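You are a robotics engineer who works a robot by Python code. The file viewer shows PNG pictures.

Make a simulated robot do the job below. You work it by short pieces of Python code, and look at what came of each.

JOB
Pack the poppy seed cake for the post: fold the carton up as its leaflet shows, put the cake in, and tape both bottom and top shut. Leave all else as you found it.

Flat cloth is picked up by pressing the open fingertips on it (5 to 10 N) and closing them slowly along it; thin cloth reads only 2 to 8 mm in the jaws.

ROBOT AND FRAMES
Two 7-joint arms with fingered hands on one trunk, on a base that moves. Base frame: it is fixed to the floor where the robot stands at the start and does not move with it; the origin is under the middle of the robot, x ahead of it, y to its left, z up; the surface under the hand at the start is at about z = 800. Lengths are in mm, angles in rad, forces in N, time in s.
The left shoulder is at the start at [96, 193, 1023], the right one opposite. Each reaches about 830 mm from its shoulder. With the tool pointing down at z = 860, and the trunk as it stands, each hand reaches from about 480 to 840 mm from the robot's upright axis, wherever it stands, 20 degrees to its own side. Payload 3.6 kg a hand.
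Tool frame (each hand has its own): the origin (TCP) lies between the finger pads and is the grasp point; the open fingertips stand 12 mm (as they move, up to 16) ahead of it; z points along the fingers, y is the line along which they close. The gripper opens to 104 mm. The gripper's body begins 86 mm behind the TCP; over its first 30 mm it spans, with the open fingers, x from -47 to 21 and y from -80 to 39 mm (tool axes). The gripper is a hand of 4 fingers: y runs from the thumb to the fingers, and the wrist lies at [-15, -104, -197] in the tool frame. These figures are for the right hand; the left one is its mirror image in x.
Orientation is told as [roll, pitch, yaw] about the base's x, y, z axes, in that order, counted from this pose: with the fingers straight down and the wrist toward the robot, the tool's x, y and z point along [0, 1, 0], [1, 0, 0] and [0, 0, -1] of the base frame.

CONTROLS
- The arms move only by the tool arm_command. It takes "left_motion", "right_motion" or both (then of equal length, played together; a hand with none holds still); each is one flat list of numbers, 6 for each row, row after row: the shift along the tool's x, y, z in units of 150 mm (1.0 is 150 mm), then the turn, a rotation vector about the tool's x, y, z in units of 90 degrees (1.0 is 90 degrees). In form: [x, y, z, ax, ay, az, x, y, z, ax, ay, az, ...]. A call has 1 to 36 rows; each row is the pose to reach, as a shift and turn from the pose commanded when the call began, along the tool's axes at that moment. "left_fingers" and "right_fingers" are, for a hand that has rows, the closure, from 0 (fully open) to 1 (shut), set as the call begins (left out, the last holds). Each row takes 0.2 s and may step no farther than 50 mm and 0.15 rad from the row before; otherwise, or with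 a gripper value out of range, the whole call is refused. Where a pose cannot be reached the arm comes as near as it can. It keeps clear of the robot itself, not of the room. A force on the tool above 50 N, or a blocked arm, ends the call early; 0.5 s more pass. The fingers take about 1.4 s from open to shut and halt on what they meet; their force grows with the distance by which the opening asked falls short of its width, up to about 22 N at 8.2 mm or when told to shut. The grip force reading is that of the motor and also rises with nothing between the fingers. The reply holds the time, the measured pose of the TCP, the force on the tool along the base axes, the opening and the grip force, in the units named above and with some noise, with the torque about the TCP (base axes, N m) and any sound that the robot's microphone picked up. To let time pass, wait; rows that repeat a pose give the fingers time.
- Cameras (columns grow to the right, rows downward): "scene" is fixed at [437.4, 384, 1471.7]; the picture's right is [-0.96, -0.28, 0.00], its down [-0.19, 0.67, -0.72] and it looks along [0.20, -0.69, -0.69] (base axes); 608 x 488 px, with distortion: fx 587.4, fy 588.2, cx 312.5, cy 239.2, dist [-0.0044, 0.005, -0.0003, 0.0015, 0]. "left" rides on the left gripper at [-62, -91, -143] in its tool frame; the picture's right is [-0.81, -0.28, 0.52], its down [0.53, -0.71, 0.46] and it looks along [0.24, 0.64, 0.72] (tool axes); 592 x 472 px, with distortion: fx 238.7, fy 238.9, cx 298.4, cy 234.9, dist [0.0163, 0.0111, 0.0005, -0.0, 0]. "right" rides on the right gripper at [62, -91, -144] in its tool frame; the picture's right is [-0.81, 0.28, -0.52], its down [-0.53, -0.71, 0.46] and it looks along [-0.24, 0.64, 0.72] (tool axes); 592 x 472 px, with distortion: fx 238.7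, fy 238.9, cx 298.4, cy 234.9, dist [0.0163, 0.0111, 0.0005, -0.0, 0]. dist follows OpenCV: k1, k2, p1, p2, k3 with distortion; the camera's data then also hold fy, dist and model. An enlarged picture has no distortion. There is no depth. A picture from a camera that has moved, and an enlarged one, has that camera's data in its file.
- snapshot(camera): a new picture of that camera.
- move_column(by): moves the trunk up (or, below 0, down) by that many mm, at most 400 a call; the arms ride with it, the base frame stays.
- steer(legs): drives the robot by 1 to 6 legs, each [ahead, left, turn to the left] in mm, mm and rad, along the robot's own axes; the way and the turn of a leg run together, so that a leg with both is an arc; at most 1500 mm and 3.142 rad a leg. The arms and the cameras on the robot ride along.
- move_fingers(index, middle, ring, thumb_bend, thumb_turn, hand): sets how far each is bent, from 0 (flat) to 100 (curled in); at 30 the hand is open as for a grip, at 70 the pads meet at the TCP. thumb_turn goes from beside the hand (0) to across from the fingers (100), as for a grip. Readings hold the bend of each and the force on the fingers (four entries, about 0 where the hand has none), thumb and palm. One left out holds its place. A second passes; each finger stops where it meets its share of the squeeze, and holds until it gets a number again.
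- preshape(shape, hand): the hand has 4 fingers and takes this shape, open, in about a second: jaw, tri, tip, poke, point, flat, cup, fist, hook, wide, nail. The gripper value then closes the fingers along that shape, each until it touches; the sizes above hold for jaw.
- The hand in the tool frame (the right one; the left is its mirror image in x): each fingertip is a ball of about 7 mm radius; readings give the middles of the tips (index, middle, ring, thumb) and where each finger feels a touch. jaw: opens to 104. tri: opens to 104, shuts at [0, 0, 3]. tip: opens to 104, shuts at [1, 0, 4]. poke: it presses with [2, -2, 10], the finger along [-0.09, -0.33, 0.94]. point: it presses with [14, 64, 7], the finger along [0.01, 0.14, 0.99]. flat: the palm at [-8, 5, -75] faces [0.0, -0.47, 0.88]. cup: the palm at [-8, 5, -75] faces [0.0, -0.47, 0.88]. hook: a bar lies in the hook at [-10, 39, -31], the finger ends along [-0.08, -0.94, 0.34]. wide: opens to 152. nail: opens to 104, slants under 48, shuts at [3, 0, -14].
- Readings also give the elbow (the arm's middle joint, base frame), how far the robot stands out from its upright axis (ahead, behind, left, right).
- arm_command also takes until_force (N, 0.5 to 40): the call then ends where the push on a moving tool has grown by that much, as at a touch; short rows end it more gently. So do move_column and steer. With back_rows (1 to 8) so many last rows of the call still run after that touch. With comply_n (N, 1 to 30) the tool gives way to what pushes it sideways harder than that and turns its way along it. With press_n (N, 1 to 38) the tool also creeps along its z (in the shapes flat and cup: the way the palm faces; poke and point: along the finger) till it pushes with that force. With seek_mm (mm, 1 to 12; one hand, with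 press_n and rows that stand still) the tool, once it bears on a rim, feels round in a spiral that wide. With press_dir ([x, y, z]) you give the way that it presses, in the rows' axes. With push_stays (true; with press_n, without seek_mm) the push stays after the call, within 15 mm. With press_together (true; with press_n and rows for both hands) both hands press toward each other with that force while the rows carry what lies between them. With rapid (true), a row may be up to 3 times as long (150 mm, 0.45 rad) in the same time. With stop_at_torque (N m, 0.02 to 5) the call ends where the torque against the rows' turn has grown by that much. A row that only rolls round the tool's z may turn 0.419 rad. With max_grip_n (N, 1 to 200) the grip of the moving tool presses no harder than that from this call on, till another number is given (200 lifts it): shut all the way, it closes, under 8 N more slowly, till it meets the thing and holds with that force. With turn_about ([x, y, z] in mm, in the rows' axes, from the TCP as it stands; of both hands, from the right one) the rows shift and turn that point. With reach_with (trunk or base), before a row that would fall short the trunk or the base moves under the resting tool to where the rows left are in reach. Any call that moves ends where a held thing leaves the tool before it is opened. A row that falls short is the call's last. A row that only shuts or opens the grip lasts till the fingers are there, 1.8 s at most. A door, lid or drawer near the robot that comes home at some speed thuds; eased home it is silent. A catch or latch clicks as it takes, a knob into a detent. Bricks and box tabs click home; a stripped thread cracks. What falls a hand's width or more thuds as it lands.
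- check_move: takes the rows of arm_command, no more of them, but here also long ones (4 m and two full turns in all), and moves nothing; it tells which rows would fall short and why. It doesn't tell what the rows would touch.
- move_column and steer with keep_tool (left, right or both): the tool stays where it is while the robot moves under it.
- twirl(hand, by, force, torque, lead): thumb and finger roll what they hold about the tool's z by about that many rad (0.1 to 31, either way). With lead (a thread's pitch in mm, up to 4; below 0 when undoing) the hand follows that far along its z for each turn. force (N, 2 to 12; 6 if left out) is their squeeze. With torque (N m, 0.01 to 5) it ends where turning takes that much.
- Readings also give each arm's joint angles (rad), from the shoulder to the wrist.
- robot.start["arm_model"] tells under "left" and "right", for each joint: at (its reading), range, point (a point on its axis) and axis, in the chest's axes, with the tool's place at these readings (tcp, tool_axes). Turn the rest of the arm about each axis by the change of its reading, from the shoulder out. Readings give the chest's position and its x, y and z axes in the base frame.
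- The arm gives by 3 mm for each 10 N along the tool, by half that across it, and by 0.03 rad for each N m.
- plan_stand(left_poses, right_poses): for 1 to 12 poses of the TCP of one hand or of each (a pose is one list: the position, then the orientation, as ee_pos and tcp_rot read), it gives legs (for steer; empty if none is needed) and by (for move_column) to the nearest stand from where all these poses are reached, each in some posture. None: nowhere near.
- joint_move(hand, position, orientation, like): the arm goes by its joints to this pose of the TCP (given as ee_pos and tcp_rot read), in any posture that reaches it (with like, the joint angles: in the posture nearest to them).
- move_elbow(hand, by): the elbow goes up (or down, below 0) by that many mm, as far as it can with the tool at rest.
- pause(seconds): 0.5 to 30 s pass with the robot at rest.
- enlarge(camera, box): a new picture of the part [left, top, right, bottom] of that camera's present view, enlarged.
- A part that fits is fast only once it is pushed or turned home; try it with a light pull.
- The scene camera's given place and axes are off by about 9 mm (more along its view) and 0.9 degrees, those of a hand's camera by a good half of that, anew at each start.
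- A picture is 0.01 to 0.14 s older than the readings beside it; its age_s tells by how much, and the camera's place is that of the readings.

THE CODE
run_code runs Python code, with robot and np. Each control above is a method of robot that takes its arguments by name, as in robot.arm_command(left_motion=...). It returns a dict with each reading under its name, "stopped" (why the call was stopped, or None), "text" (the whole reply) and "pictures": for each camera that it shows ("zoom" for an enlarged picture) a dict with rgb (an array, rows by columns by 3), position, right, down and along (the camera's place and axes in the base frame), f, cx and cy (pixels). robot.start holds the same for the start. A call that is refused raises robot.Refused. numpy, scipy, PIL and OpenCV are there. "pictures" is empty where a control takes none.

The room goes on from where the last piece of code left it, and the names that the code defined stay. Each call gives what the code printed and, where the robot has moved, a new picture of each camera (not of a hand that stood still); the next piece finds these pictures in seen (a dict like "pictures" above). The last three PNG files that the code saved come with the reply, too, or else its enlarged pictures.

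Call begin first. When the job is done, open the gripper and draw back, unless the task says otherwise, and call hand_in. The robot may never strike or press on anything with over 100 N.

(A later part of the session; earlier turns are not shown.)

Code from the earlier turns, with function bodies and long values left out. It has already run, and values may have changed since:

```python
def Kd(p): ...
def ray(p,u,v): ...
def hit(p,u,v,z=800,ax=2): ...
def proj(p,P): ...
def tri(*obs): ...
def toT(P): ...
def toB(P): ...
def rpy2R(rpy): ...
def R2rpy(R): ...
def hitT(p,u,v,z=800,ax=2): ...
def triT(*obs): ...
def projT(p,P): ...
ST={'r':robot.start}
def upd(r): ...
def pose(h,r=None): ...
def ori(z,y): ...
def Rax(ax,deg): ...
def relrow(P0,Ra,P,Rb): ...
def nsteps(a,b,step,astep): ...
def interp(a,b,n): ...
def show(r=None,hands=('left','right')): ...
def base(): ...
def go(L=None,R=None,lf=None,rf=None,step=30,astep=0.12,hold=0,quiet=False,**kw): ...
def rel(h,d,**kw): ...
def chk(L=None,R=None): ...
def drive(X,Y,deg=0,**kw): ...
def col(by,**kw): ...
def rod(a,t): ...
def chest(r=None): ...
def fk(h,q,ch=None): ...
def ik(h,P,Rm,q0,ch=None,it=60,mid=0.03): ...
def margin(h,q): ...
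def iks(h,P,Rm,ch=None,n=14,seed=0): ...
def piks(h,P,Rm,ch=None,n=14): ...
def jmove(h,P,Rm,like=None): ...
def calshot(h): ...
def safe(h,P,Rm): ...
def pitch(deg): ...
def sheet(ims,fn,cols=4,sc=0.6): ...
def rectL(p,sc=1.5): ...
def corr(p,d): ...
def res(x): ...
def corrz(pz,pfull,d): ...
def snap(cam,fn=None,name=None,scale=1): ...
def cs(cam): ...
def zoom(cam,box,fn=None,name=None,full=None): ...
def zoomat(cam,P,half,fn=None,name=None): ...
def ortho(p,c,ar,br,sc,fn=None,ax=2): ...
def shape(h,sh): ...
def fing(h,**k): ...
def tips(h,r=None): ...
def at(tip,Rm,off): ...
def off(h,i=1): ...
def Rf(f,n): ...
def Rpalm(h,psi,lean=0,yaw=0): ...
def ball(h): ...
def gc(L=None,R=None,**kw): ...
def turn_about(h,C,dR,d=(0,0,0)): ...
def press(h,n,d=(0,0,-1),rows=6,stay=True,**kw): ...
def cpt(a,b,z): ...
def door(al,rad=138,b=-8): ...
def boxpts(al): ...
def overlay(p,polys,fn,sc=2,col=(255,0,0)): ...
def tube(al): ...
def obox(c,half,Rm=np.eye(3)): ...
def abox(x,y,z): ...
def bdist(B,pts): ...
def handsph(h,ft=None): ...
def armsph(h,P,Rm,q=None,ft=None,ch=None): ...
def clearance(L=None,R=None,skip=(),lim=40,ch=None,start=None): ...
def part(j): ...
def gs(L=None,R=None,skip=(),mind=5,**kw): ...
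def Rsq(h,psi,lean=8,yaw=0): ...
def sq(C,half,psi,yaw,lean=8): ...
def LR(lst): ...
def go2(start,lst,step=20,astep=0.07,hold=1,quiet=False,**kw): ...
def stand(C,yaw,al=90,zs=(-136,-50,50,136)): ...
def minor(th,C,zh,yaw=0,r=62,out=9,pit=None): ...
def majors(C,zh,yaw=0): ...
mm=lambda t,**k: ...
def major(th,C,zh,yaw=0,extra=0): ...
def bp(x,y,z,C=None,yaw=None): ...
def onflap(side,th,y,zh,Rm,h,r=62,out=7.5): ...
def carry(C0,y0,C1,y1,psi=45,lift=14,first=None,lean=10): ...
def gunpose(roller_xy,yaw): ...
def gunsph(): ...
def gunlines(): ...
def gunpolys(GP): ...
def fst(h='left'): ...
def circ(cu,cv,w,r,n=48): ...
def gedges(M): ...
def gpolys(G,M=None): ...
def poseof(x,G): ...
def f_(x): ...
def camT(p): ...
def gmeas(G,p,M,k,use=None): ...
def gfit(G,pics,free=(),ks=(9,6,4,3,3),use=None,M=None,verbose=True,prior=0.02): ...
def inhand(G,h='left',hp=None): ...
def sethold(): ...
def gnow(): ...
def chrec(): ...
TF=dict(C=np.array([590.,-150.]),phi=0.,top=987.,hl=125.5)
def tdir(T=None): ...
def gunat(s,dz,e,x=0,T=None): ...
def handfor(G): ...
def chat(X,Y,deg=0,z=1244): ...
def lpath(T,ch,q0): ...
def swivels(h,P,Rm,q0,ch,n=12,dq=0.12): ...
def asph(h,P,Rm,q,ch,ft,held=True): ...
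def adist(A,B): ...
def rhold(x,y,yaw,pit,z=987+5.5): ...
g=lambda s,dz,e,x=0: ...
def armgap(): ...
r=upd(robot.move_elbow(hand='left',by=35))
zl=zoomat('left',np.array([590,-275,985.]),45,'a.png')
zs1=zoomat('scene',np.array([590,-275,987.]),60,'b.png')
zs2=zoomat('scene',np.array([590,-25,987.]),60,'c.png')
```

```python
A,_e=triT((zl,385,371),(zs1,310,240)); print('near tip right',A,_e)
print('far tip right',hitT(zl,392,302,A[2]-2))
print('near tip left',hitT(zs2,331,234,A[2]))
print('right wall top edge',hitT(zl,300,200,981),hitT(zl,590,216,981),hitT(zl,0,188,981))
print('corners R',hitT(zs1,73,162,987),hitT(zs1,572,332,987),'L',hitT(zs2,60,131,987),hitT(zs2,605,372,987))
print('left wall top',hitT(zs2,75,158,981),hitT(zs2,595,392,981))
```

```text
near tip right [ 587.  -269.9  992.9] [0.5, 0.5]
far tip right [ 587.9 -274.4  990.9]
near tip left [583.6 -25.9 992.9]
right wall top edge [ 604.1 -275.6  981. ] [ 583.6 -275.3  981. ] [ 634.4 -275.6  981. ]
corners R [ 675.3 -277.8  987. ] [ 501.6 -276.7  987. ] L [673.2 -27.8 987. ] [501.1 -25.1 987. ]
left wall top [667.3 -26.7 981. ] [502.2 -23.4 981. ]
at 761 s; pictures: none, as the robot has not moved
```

```python
TF.update(C=np.array([587.5,-150.5]),top=987.5)
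def gst(tag=''):
    r=ST['r'];G=gnow();d,f=tdir();o=G[0]-np.r_[TF['C'],TF['top']]
    Fm=toT(r.get('left_mean force',r['left_force'])); Fr=toT(r.get('right_mean force',r['right_force']))
    e=np.degrees(np.arctan2(-G[1][2,0],-G[1][:,0]@d))
    print(tag,'s %.1f dz %.1f x %.1f e %.1f'%(o@d,o[2],o@f,e),'F',Fm-F0L,'M',toT(r['left_moment']).round(2).tolist(),'ff',r['left_finger forces'],'| R',Fr,'gap %.0f'%armgap()[0],r['stopped'] or '',r.get('sound',''))
r=go(L=g(-150,-52,90),step=6,hold=4,quiet=True); F0L=toT(r['left_mean force']); print(F0L); gst()
r=go(L=g(-129,-52,90),step=1.5,hold=3,until_force=3,quiet=True); gst()
print([l for l in r['text'].split('\n') if 'sound' in l or 'stop' in l])
r=upd(robot.pause(seconds=0.5)); gst()
pl=snap('left','a.png',scale=2)
```

```text
[-0.2 -0.2 -3.8]
 s -150.0 dz -52.9 x -0.2 e 89.9 F [0. 0. 0.] M [0.36, -0.13, 0.01] ff [16.2, 11.9, 14.0, 0.0, 6.4, 35.4] | R [ 0.5  0.3 12.3] gap 27  
 s -136.3 dz -53.4 x 0.9 e 89.1 F [-0.2 -2.4 -0.4] M [-0.13, -0.19, 0.06] ff [17.2, 11.7, 14.5, 0.0, 6.8, 35.2] | R [0.2 0.1 5.7] gap 15 stopped in row 14 (left hand): the force on the tool changed by as much as was asked; the commanded pose now lies on the row's line, as far along as the tool got 
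["stopped in row 14 (left hand): the force on the tool changed by as much as was asked; the commanded pose now lies on the row's line, as far along as the tool got"]
 s -135.4 dz -53.8 x 1.1 e 89.2 F [-0.1 -2.5 -0.4] M [-0.22, -0.18, 0.07] ff [16.6, 11.9, 15.1, 0.0, 6.8, 35.5] | R [0.1 0.2 5.5] gap 14
at 767 s; pictures: scene, right, left, a.png
```

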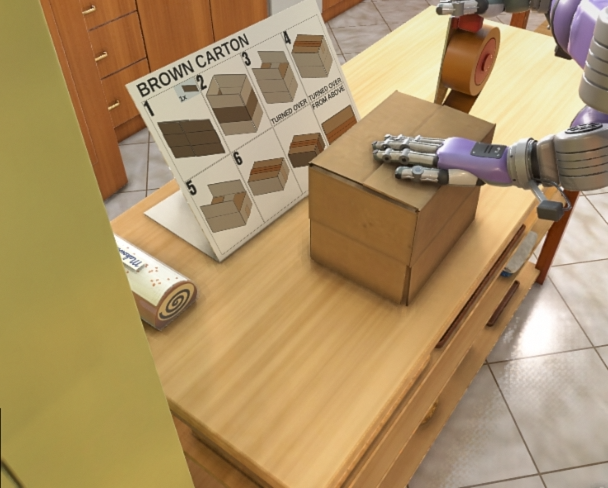

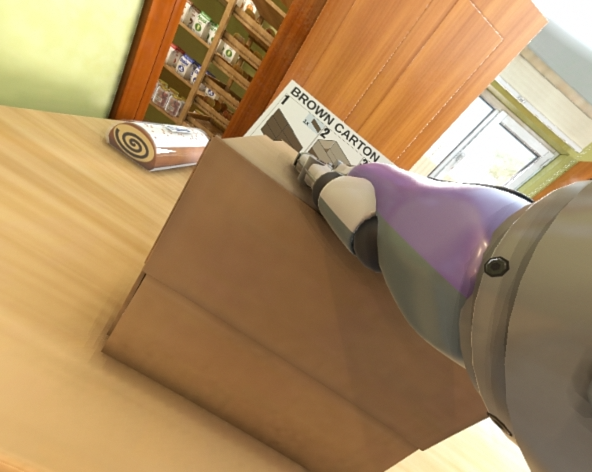

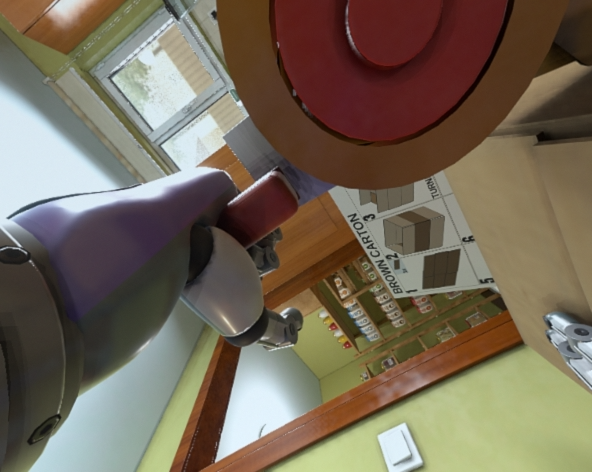

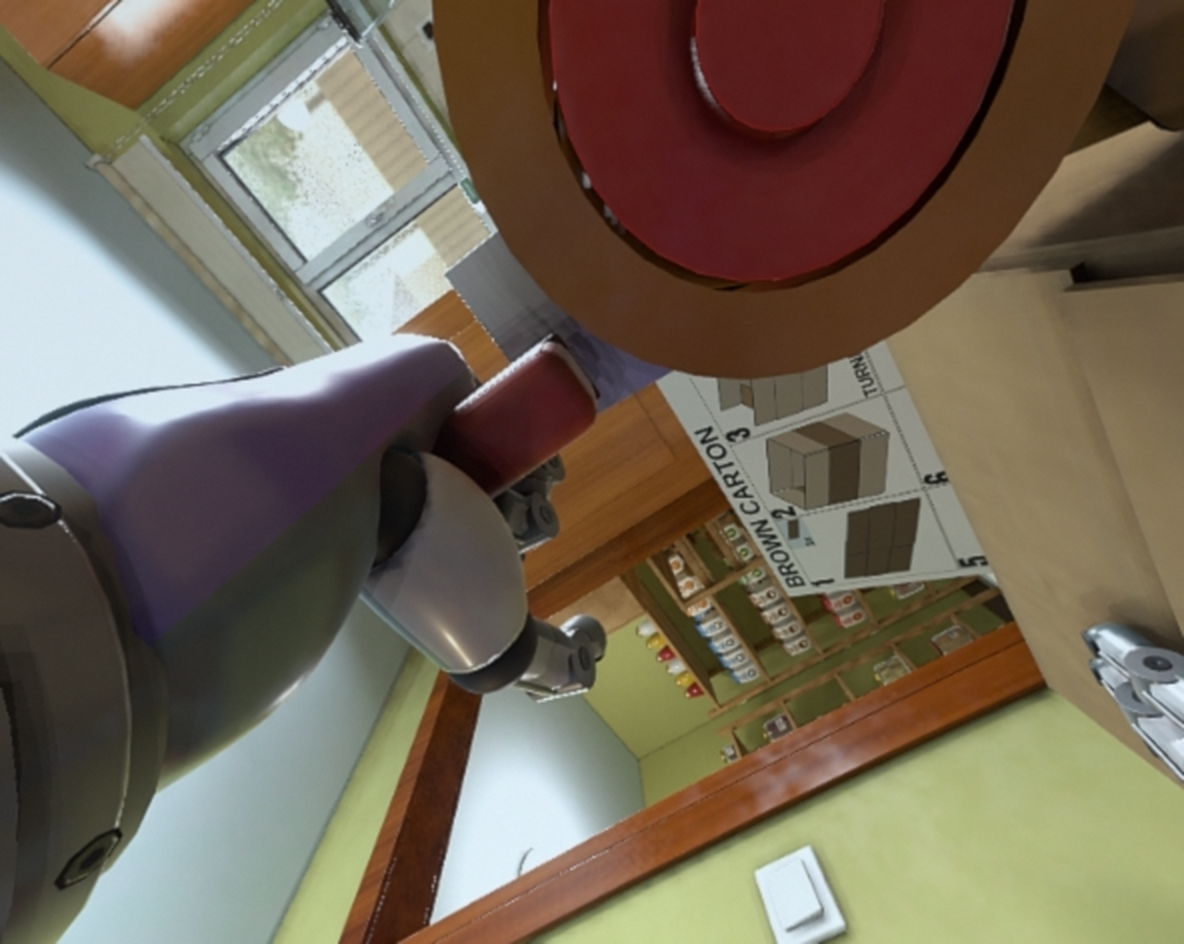

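```python
r=rel('right',[0,0,-7],step=2,hold=3,quiet=True); gst()
def gmove(lst,G0=None,**kw):
    """lst of (s,dz,e[,x]) ; rows are taken from the last nominal pose GN"""
    global GN
    s0={'left':g(*GN)}
    r=go2(s0,[{'left':g(*k)} for k in lst],quiet=True,**kw); GN=lst[-1]; gst(str(np.round(GN,1).tolist())); return r
GN=(-131,-52,90)
r=gmove([(-126,-52,90)],step=1.5,hold=4)
z=zoomat('left',np.array([600,-277,945.]),45,'a.png')
```

```text
s -135.4 dz -53.6 x 0.8 e 89.3 F [-0.3 -2.3  0. ] M [-0.14, -0.23, 0.05] ff [16.7, 12.0, 14.9, 0.1, 6.9, 35.5] | R [ 0.  -0.5 11.8] gap 19  
[-126, -52, 90] s -131.8 dz -51.2 x 1.1 e 88.8 F [ 0.1 -3.5 -0.8] M [-0.41, -0.2, 0.12] ff [16.6, 12.4, 16.0, 0.0, 7.2, 36.8] | R [ 0.4 -0.1 11.6] gap 20
at 771 s; pictures: scene, right, left, a.png
```

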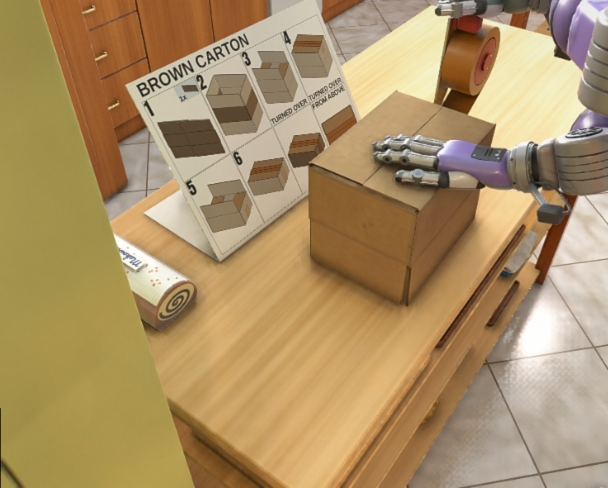

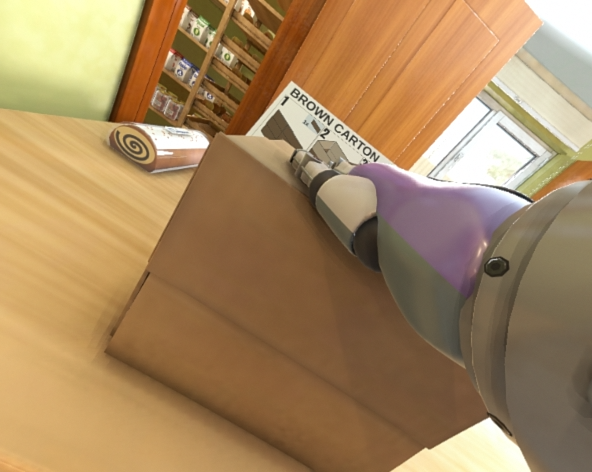

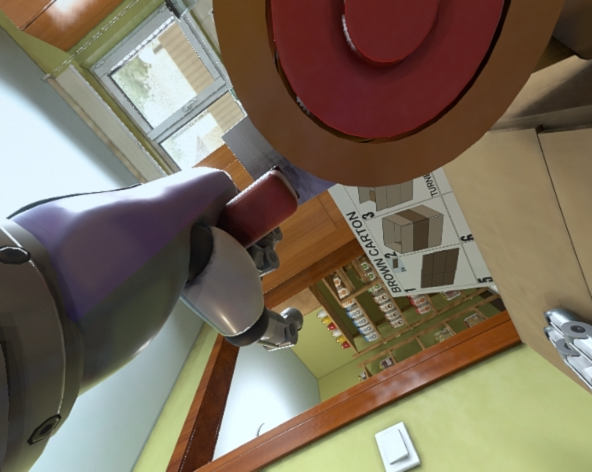

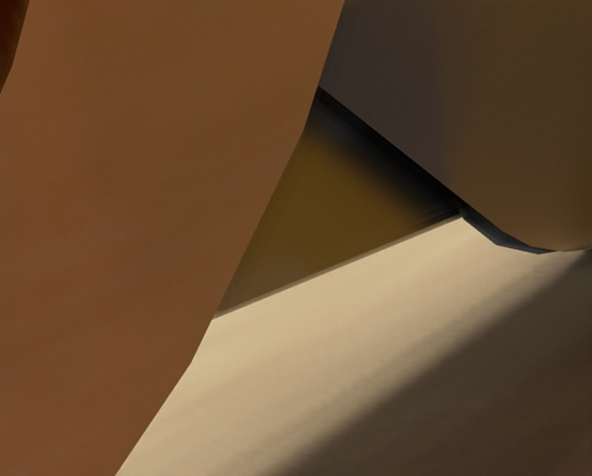

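```python
r=gmove([(-122,-52,90)],step=1.5,hold=4)
r=gmove([(-122,-42,90)],step=2,hold=3)
r=gmove([(-122,-32,90)],step=2,hold=3)
print([l for l in r['text'].split('\n') if 'sound' in l or 'stop' in l or 'hear' in l])
z=zoomat('left',np.array([595,-277,945.]),45,'a.png')
```

```text
[-122, -52, 90] s -131.9 dz -51.5 x 1.3 e 88.6 F [ 0.3 -4.3  0.1] M [-0.56, -0.16, 0.12] ff [16.9, 12.7, 16.6, 0.0, 7.3, 37.9] | R [ 0.4 -0.1 12.2] gap 20  
[-122, -42, 90] s -129.8 dz -43.0 x 0.6 e 88.4 F [ 0.1 -4.3 -0.9] M [-0.59, -0.14, 0.15] ff [16.9, 12.9, 17.1, 0.0, 7.6, 38.4] | R [ 0.4  0.4 12. ] gap 26  
[-122, -32, 90] s -132.2 dz -31.8 x 0.5 e 88.6 F [ 0.3 -3.9 -0.6] M [-0.43, -0.17, 0.12] ff [17.0, 12.7, 16.1, 0.0, 7.6, 37.4] | R [ 0.   0.5 11.6] gap 34  
['heard: rip']
at 777 s; pictures: scene, right, left, a.png
```

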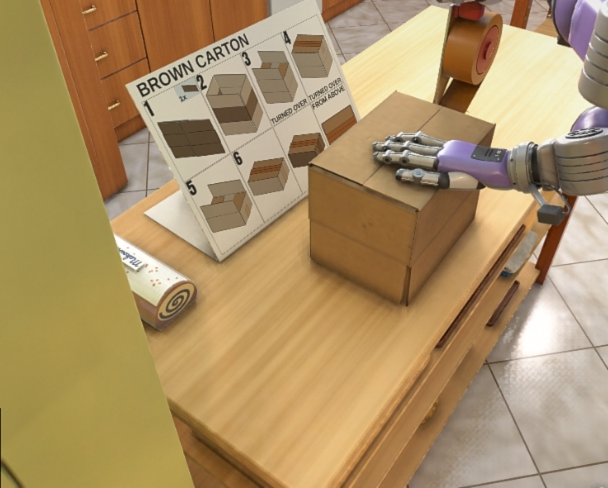

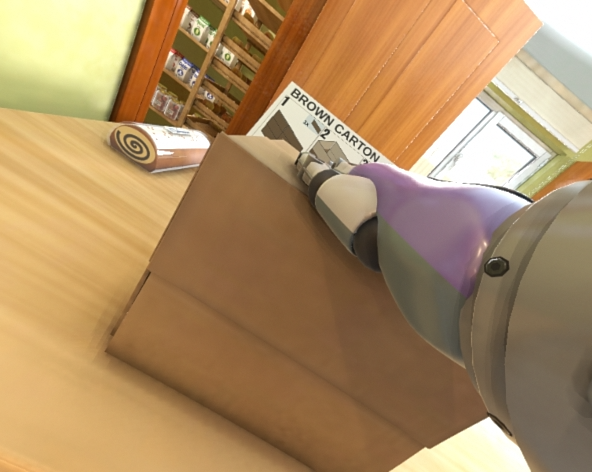

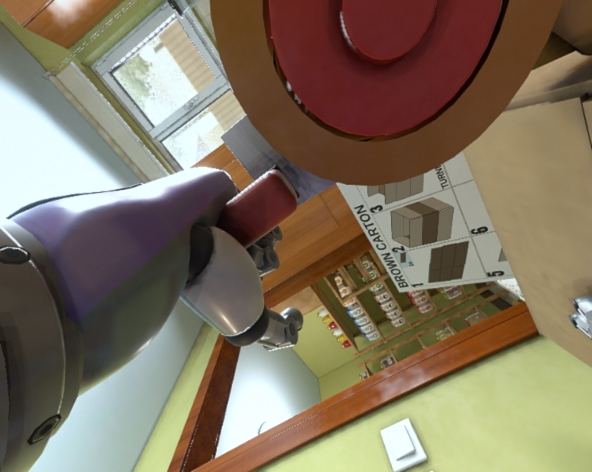

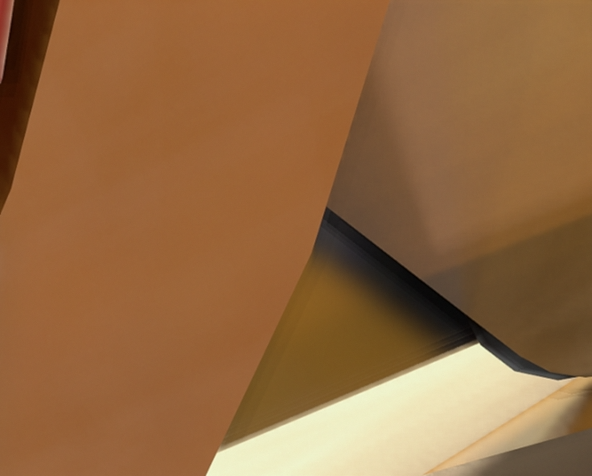

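```python
def gst(tag=''):
    r=ST['r'];G=gnow();d,f=tdir();o=G[0]-np.r_[TF['C'],TF['top']]
    Fm=toT(r.get('left_mean force',r['left_force'])); Fr=toT(r.get('right_mean force',r['right_force']))
    e=np.degrees(np.arctan2(-G[1][2,0],-G[1][:,0]@d))
    print(tag,'s %.1f dz %.1f x %.1f e %.1f'%(o@d,o[2],o@f,e),'F',Fm-F0L,'M',toT(r['left_moment']).round(2).tolist(),'ff',r['left_finger forces'][:3],'| R',Fr,'gap %.0f'%armgap()[0],r['stopped'] or '',[l for l in r['text'].split('\n') if 'heard' in l])
    return Fm-F0L
for k in [(-122,-14,90),(-121,-4,90),(-119,3,90),(-116,7,90)]:
    r=gmove([k],step=2.5,hold=2)
    F=toT(r['left_mean force'])-F0L
    if r['stopped'] or np.linalg.norm(F)>9: break
zs1=zoomat('scene',np.array([590,-275,995.]),70,'a.png')
```

```text
[-122, -14, 90] s -131.3 dz -13.4 x 0.9 e 88.6 F [-0.1 -4.2 -0.6] M [-0.51, -0.13, 0.13] ff [16.8, 12.8, 16.4] | R [ 0.4  0.9 11.9] gap 47  ['heard: rip']
[-121, -4, 90] s -130.4 dz -3.5 x -0.1 e 88.4 F [ 0.1 -4.6 -0.4] M [-0.58, -0.2, 0.14] ff [16.8, 12.7, 16.9] | R [ 0.1  1.3 11.5] gap 54  []
[-119, 3, 90] s -128.3 dz 5.3 x 1.4 e 88.4 F [-0.2 -4.2  1.8] M [-0.65, -0.1, 0.12] ff [17.2, 12.5, 15.8] | R [ 0.6  0.9 11.5] gap 59  ['heard: rip']
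[-116, 7, 90] s -125.1 dz 7.1 x 0.4 e 88.8 F [ 0.1 -3.7  1.5] M [-0.47, -0.16, 0.08] ff [17.6, 12.2, 15.0] | R [ 0.6  1.1 11.7] gap 62  []
at 783 s; pictures: scene, right, left, a.png
```

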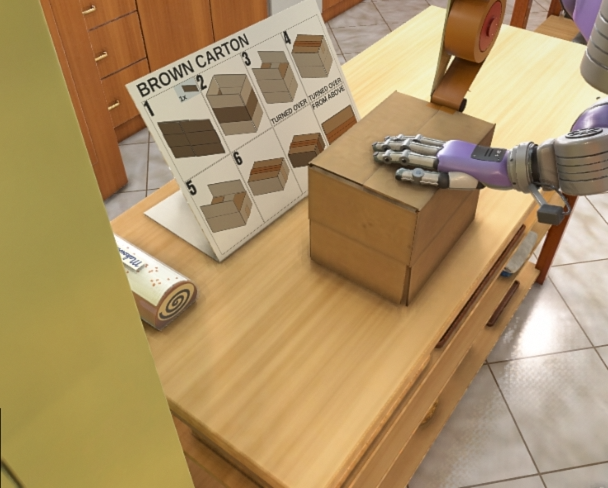

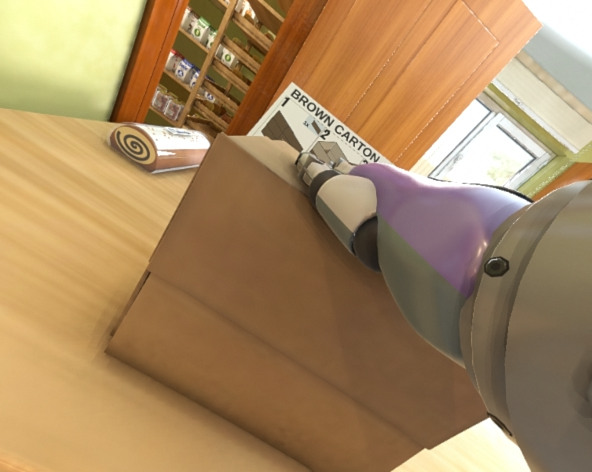

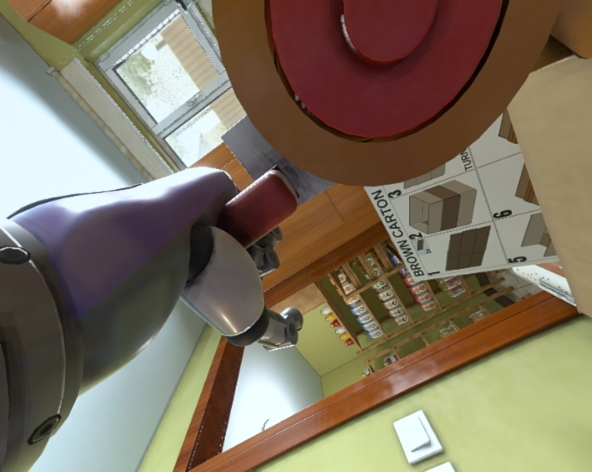

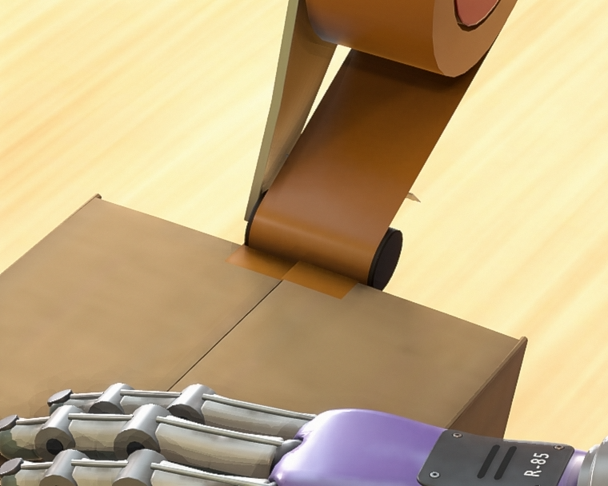

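```python
for k in [(-113,9.5,90),(-108,10.5,88),(-98,10.5,84)]:
    r=gmove([k],step=2.5,astep=0.02,hold=2)
    F=toT(r['left_mean force'])-F0L
    if r['stopped'] or np.linalg.norm(F)>10: break
zs1=zoomat('scene',np.array([590,-255,995.]),70,'a.png')
```

```text
[-113.0, 9.5, 90.0] s -121.8 dz 11.0 x 1.4 e 88.5 F [ 0.2 -3.3  2.6] M [-0.55, -0.11, 0.11] ff [17.4, 12.2, 14.8] | R [ 0.7  1.2 11.7] gap 65  []
[-108.0, 10.5, 88.0] s -110.3 dz 13.5 x 0.0 e 87.4 F [ 0.5 -1.7  6.4] M [-0.08, 0.09, -0.01] ff [17.9, 11.5, 13.4] | R [ 0.7  0.8 11. ] gap 69  []
[-98.0, 10.5, 84.0] s -103.2 dz 12.6 x -0.7 e 83.1 F [-0.  -0.6  7.6] M [-0.16, 0.14, 0.03] ff [17.5, 11.5, 13.6] | R [ 0.8  0.2 10.9] gap 63  ['heard: rip']
at 789 s; pictures: scene, right, left, a.png
```

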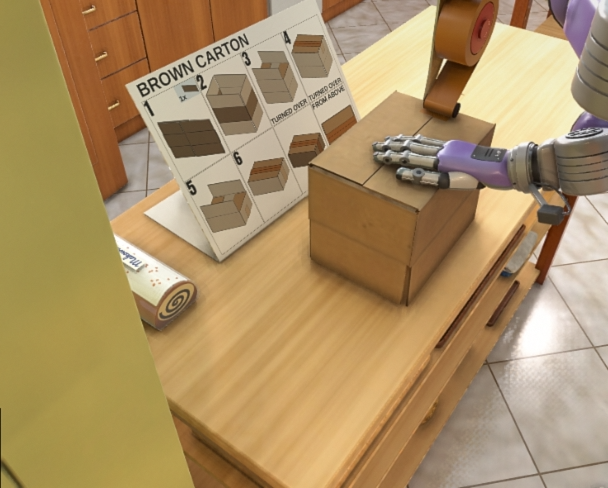

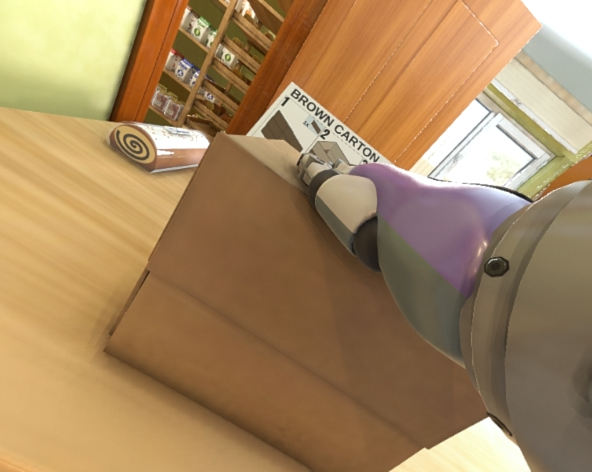

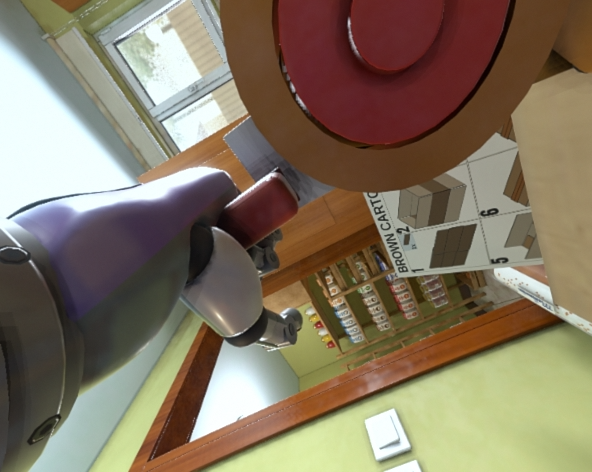

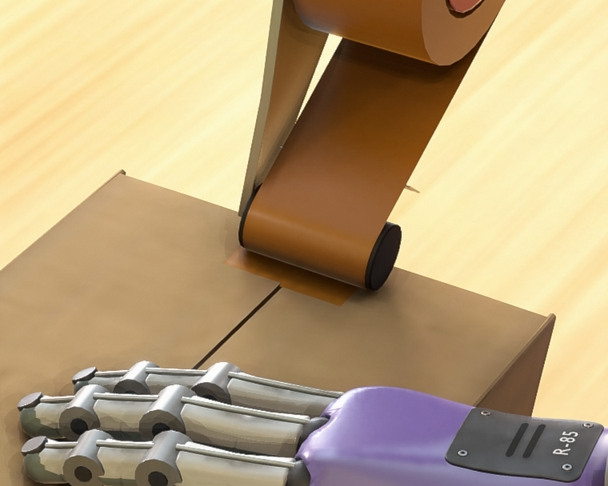

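```python
for k in [(-75,10.5,80),(-52,10.5,77),(-32,10.3,75)]:
    r=gmove([k],step=5,astep=0.02,hold=2)
    F=toT(r['left_mean force'])-F0L
    if r['stopped'] or np.linalg.norm(F)>12 or F[2]<3.5: break
zs1=zoomat('scene',np.array([590,-200,995.]),90,'a.png')
```

```text
[-75.0, 10.5, 80.0] s -78.7 dz 13.9 x -0.2 e 79.4 F [ 0.3 -0.5  6.2] M [-0.16, 0.05, 0.04] ff [17.5, 11.5, 14.0] | R [ 0.1  0.2 10.7] gap 60  ['heard: rip']
[-52.0, 10.5, 77.0] s -56.5 dz 12.4 x -1.0 e 76.4 F [-0.  -0.3  5.3] M [-0.19, 0.07, 0.03] ff [17.4, 11.6, 14.5] | R [ 0.8  0.5 11.3] gap 50  ['heard: rip']
[-32.0, 10.3, 75.0] s -37.0 dz 12.5 x -0.3 e 74.1 F [-0.1 -0.3  6.7] M [-0.27, 0.12, 0.04] ff [17.1, 11.5, 14.8] | R [-0.2  0.3 11.1] gap 31  ['heard: rip']
at 796 s; pictures: scene, right, left, a.png
```

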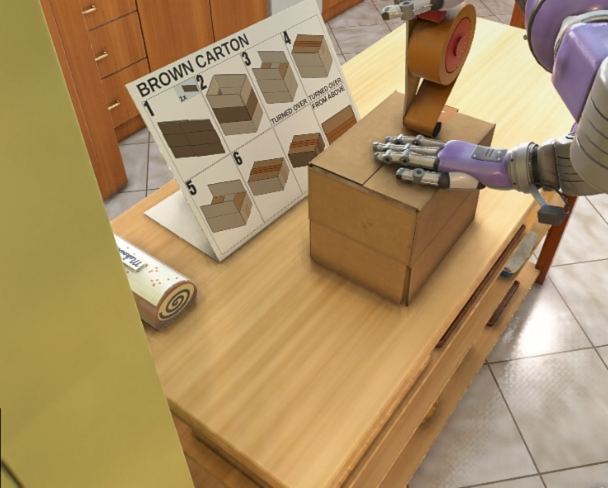

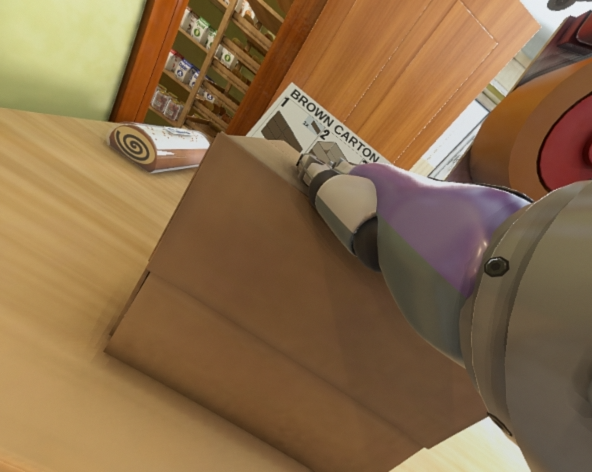

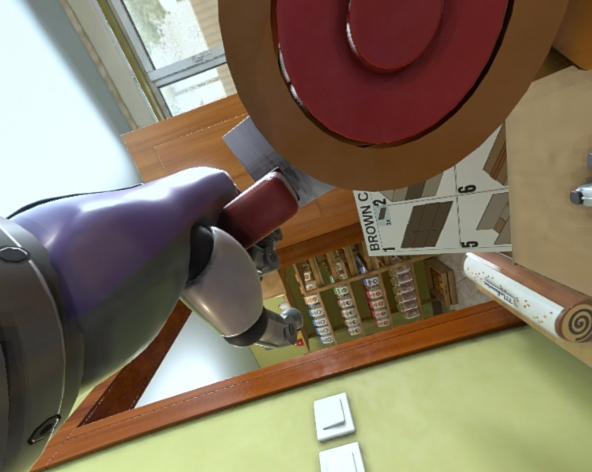

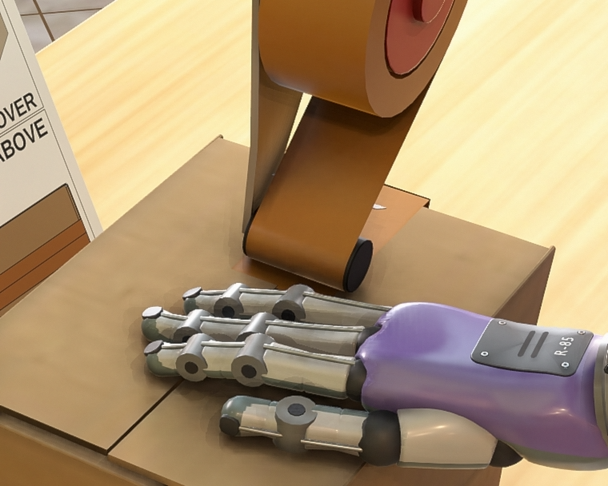

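```python
print(armgap())
H2=rhold(538,-135,12,6,z=1004)
clearance(R=[rhold(613,-110,8,4,z=1003),H2],skip=('carton',),lim=80)
r=rel('right',[0,0,16],step=4,hold=2,quiet=True); gst()
r=gc(R=H2,step=15,hold=1,quiet=True); gst(); print(tips('right'))
zs1=zoomat('scene',np.array([590,-150,995.]),130,'a.png')
```

```text
(np.float64(30.824006195942736), 'held/finger')
clear: {('both', 'arms'): (20, 2, 'held/finger')}
 s -36.9 dz 12.5 x -0.0 e 74.1 F [ 0.  -0.5  6.5] M [-0.28, 0.1, 0.02] ff [17.1, 11.6, 14.8] | R [ 0.2 -0.   0. ] gap 30  []
 s -36.9 dz 11.8 x -0.9 e 74.0 F [ 1.4 -0.9  7. ] M [-0.3, 0.1, 0.0] ff [16.9, 11.5, 14.8] | R [-0.2  0.2  0.2] gap 28  []
[[ 522.4 -115.4  999.3]
 [ 536.7 -133.2 1003. ]
 [ 533.7 -158.3 1003.4]
 [ 471.5  -96.  1008.7]]
at 800 s; pictures: scene, right, a.png
```

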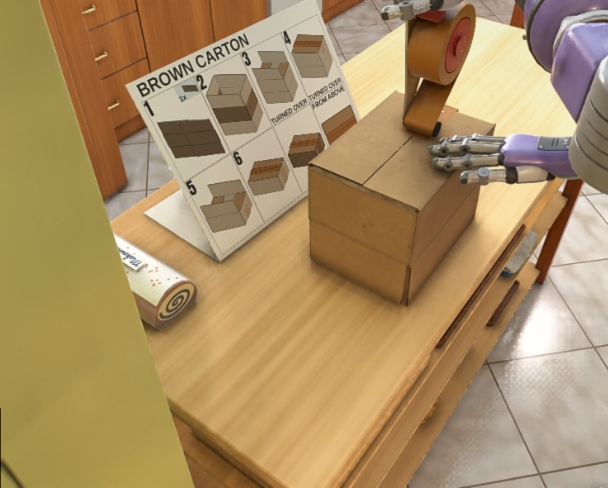

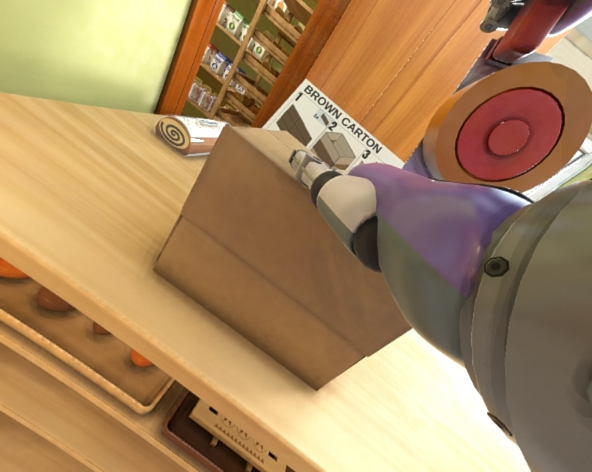

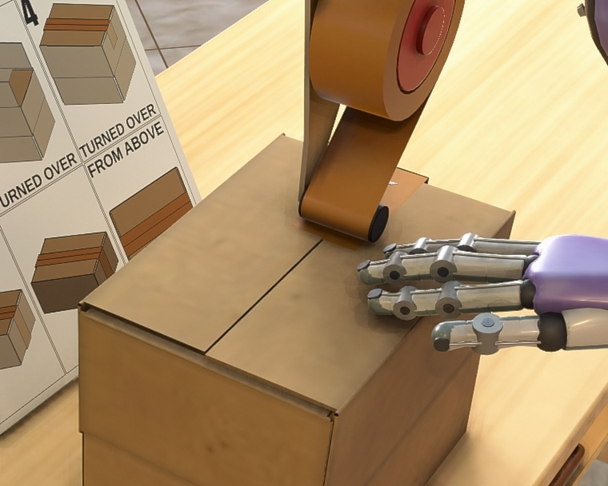

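```python
r=rel('right',[0,0,-14],step=3,hold=2,quiet=True); gst()
for i in range(3):
    Fr=toT(r['right_mean force'])
    if Fr[2]>9: break
    r=rel('right',[0,0,-min(6,(11-Fr[2])*1.0)],step=2,hold=2,quiet=True); gst()
print(tips('right'))
for k in [(0,10.2,72),(35,10,68),(70,9.5,62),(100,9,56)]:
    r=gmove([k],step=6,astep=0.025,hold=2)
    F=toT(r['left_mean force'])-F0L
    if r['stopped'] or np.linalg.norm(F)>12 or F[2]<3.5: break
zs1=zoomat('scene',np.array([590,-100,995.]),130,'a.png')
```

```text
s -36.7 dz 11.5 x -0.2 e 74.1 F [ 0.4 -0.3  7.4] M [-0.29, 0.1, 0.07] ff [17.3, 11.6, 14.8] | R [-0.6 -0.2  4.4] gap 28  []
 s -36.0 dz 13.0 x -0.1 e 74.1 F [ 0.2 -0.5  7.1] M [-0.34, 0.09, -0.01] ff [17.5, 11.6, 14.6] | R [0.9 0.3 9.9] gap 28  []
[[ 522.4 -115.8  995. ]
 [ 537.6 -135.6  994.5]
 [ 532.9 -159.8  993.4]
 [ 471.5  -97.1  996.6]]
[0.0, 10.2, 72.0] s -2.8 dz 11.2 x -1.8 e 71.6 F [0.2 0.  5. ] M [-0.17, 0.02, 0.0] ff [17.4, 11.7, 14.4] | R [ 0.9  0.  10.7] gap 18  ['heard: rip']
[35, 10, 68] s 31.7 dz 12.6 x 0.3 e 67.4 F [ 0.4 -0.3  4.7] M [-0.08, -0.03, 0.01] ff [17.3, 11.7, 14.8] | R [ 1.1  0.1 11.6] gap 21  ['heard: rip']
[70.0, 9.5, 62.0] s 67.0 dz 11.9 x -0.2 e 61.4 F [0.2 0.3 4.5] M [-0.19, 0.02, -0.02] ff [17.3, 11.7, 15.0] | R [ 1.2  0.4 11.6] gap 41  ['heard: rip, rip']
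[100, 9, 56] s 97.2 dz 11.3 x 1.4 e 55.4 F [0.2 0.1 4.6] M [-0.23, -0.02, 0.03] ff [17.2, 11.9, 15.3] | R [ 1.3  0.2 11.5] gap 62  ['heard: rip']
at 814 s; pictures: scene, right, left, a.png
```

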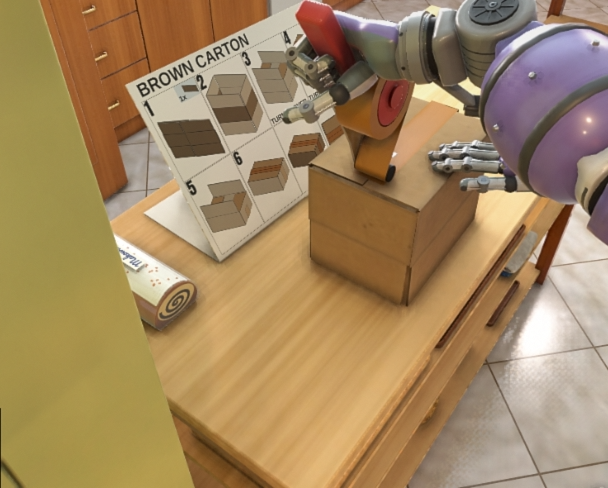

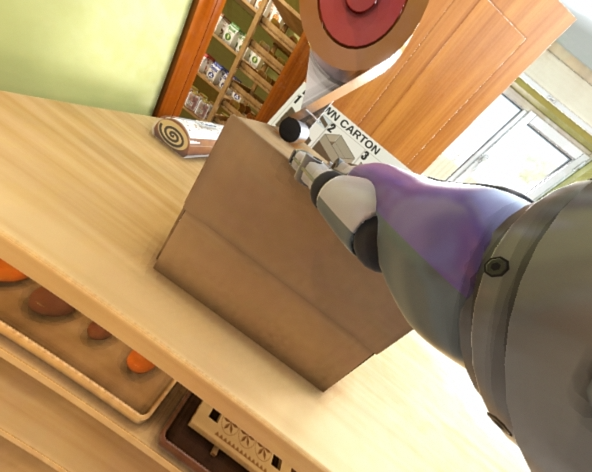

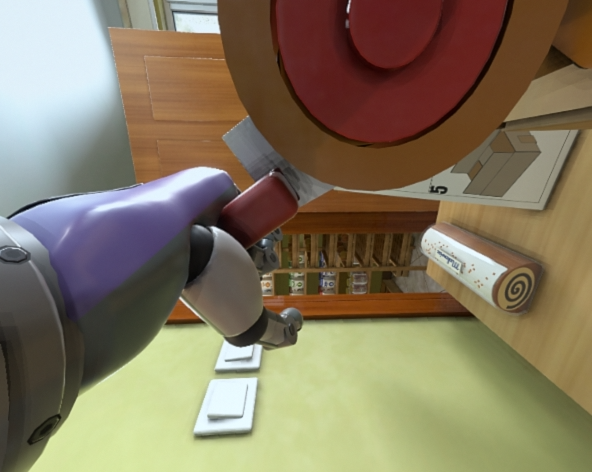

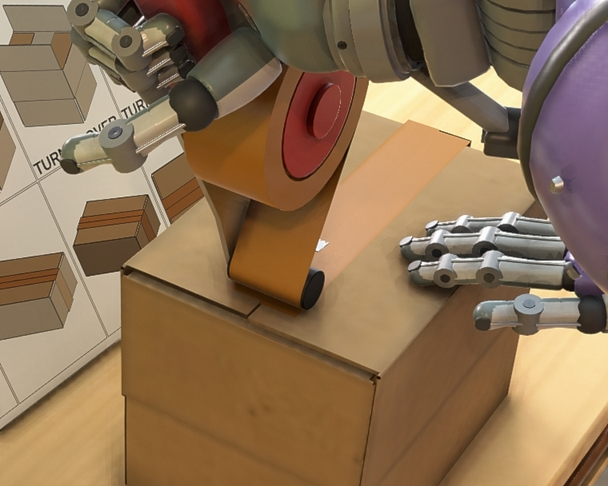

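```python
chk(L=[g(125,3,38),g(135,-10,25),g(130,-66,24),g(132,-66,58)])
def Cm(e):
    e=np.radians(e);u=np.array([-np.cos(e),-np.sin(e)]);v=np.array([-np.sin(e),np.cos(e)]);return 0.4*np.outer(u,u)+2.4*np.outer(v,v)
def gsag(e):
    e=np.radians(e);return -2.4*1.7*np.cos(e)*np.array([-np.sin(e),np.cos(e)])
def nomof(s,dz,e,th,Fn):
    n=np.array([np.sin(np.radians(th)),np.cos(np.radians(th))]);return np.array([s,dz])-Cm(e)@(Fn*n)-gsag(e),n
BIAS=np.array(GN[:2])-nomof(GN[0]-3,12.3,GN[2],0,4.6)[0]; print(BIAS)
def follow(wps,Fn=4.5,step=4,astep=0.03,gain=0.6,fmax=10):
    global BIAS
    for s,dz,e,th in wps:
        p,n=nomof(s,dz,e,th,Fn)
        r=gmove([(*(p+BIAS),e)],step=step,astep=astep,hold=2)
        F=toT(r['left_mean force'])-F0L; d,f=tdir(); F2=np.array([F@d,F[2]])
        if r['stopped'] or np.linalg.norm(F)>fmax: print('STOP'); return r
        BIAS=BIAS-n*np.clip(gain*(Fn-np.linalg.norm(F2))*(n@Cm(e)@n),-2.5,2.5)
    return r
r=follow([(110,12.3,47,0),(120,12.3,38,0)])
print(BIAS)
zs1=zoomat('right',np.array([587,-30,990.]),70,'a.png')
```

```text
every row is in reach
left fingertips at the last pose, as now bent (base frame): [[577.0, -134.0, 1103.0], [580.0, -127.0, 1115.0], [579.0, -118.0, 1129.0], [612.0, -87.0, 1082.0]]
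[0.6 0.1]
[113.1, 8.4, 47.0] s 110.1 dz 9.4 x -0.1 e 46.7 F [-0.3  0.5  5.4] M [-0.39, 0.05, 0.02] ff [16.9, 12.4, 15.5] | R [ 1.1  0.1 11.4] gap 71  ['heard: rip']
[123.0, 8.3, 38.0] s 121.9 dz 9.0 x 0.5 e 38.1 F [ 0.3 -0.   4.5] M [-0.44, 0.08, 0.06] ff [17.3, 12.4, 15.3] | R [-0.5 -0.1  8.4] gap 80  []
[0.6 0.9]
at 820 s; pictures: scene, right, left, a.png
```

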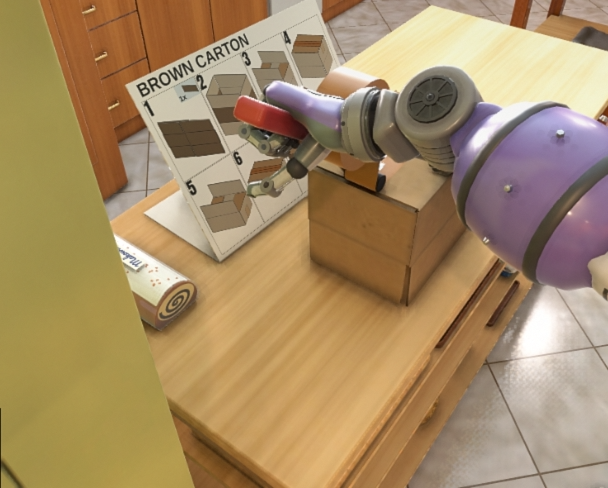

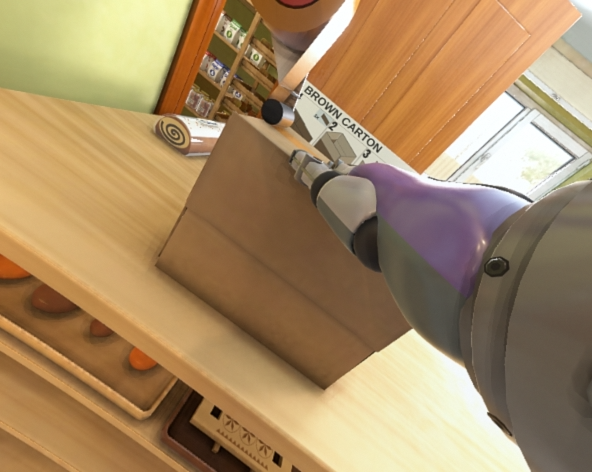

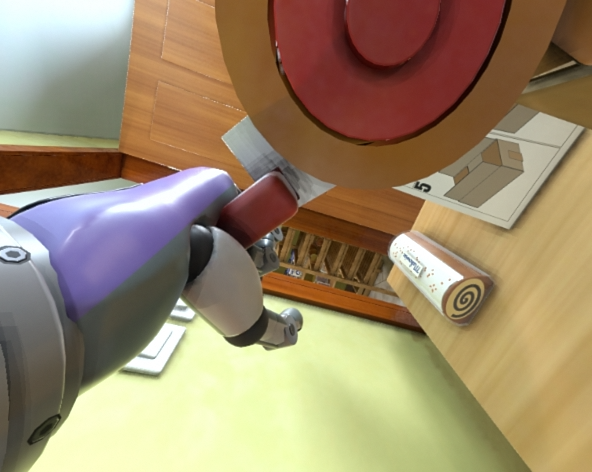

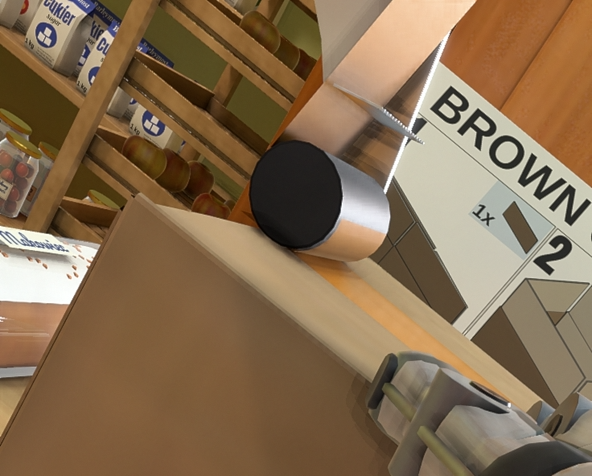

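```python
r=rel('right',[0,0,-4],step=2,hold=2,quiet=True); gst()
r=follow([(127.7,11.1,34,25),(131.9,7.9,30,50),(134.6,3.0,27,68),(137.3,-4,25,80),(137.7,-13,24,90)],step=2.5)
print(BIAS)
zs1=zoomat('right',np.array([587,-25,975.]),70,'a.png')
```

```text
s 121.5 dz 8.8 x 0.2 e 38.1 F [0.6 1.1 5.4] M [-0.42, 0.04, 0.05] ff [17.3, 12.4, 15.3] | R [-0.3 -0.3 12.4] gap 80  []
[128.3, 9.3, 34.0] s 127.6 dz 9.8 x 1.9 e 34.2 F [0.  0.9 5.2] M [-0.47, 0.11, -0.08] ff [16.9, 12.5, 15.4] | R [ 0.9 -0.1 15.5] gap 87  []
[130.4, 9.7, 30.0] s 129.7 dz 8.4 x 0.1 e 30.4 F [0.1 2.1 5.1] M [-0.34, 0.09, -0.07] ff [17.4, 12.3, 14.3] | R [ 0.3  0.1 14.1] gap 87  []
[132.0, 7.7, 27.0] s 131.4 dz 8.4 x 1.0 e 27.0 F [0.5 2.6 5.2] M [-0.48, 0.09, -0.08] ff [17.2, 12.4, 14.9] | R [-0.1 -0.5 14.9] gap 89  []
[134.3, 2.7, 25.0] s 132.3 dz 6.1 x -0.6 e 24.3 F [0.4 3.4 6.2] M [-0.67, 0.07, -0.06] ff [17.4, 12.5, 15.6] | R [ 0.3 -0.2 15. ] gap 89  []
[135.0, -4.5, 24.0] s 134.0 dz 4.7 x -2.1 e 22.5 F [1.2 7.  9.7] M [-1.25, 0.27, -0.19] ff [17.4, 12.8, 16.7] | R [ 0.4 -0.6 15. ] gap 90  []
STOP
[2.1 1.7]
at 832 s; pictures: scene, right, left, a.png
```

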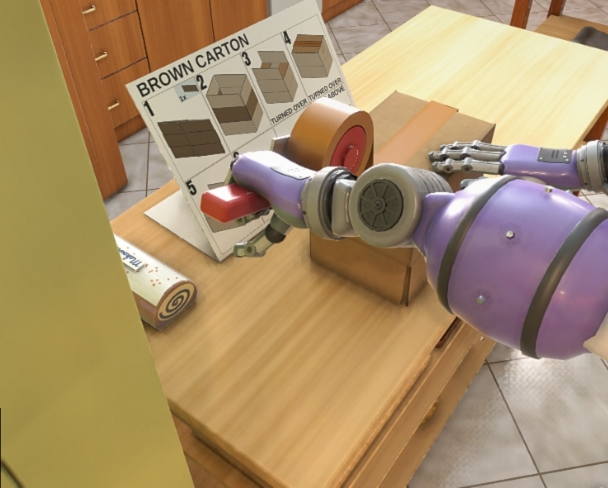

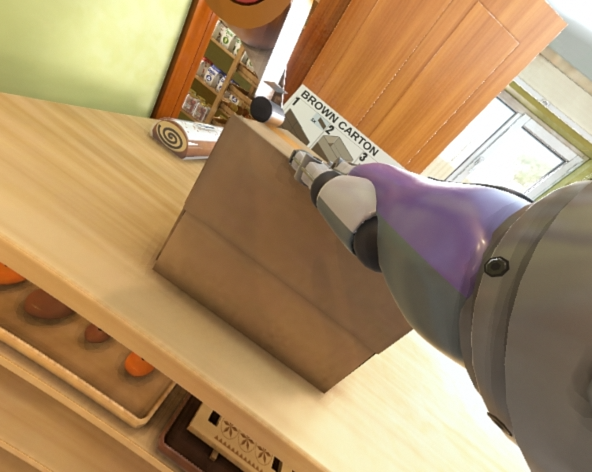

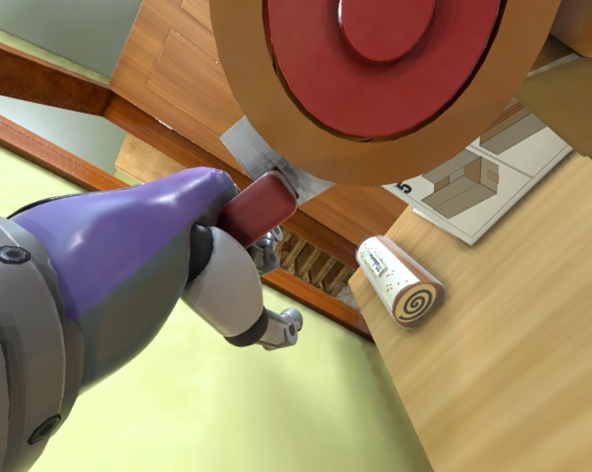

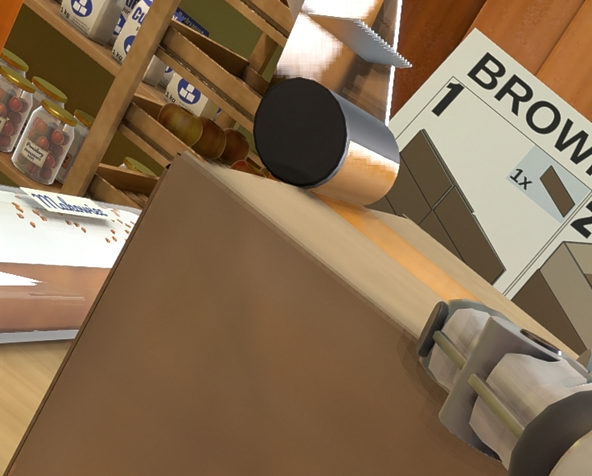

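```python
r=gmove([(138.5,-2,24)],step=1.5,hold=3)
r=gmove([(140.5,-3,24)],step=1.5,hold=3)
```

```text
[138.5, -2.0, 24.0] s 137.6 dz 1.0 x -0.9 e 23.3 F [0.1 5.2 6.9] M [-0.71, 0.1, -0.17] ff [17.4, 12.1, 15.1] | R [ 0.  -0.6 15.3] gap 94  []
[140.5, -3.0, 24.0] s 138.1 dz 0.7 x -1.1 e 23.3 F [-0.2  3.7  6.6] M [-0.75, 0.02, -0.15] ff [17.0, 12.2, 16.1] | R [-0.5 -0.5 14.9] gap 95  []
at 834 s; pictures: scene, right, left
```

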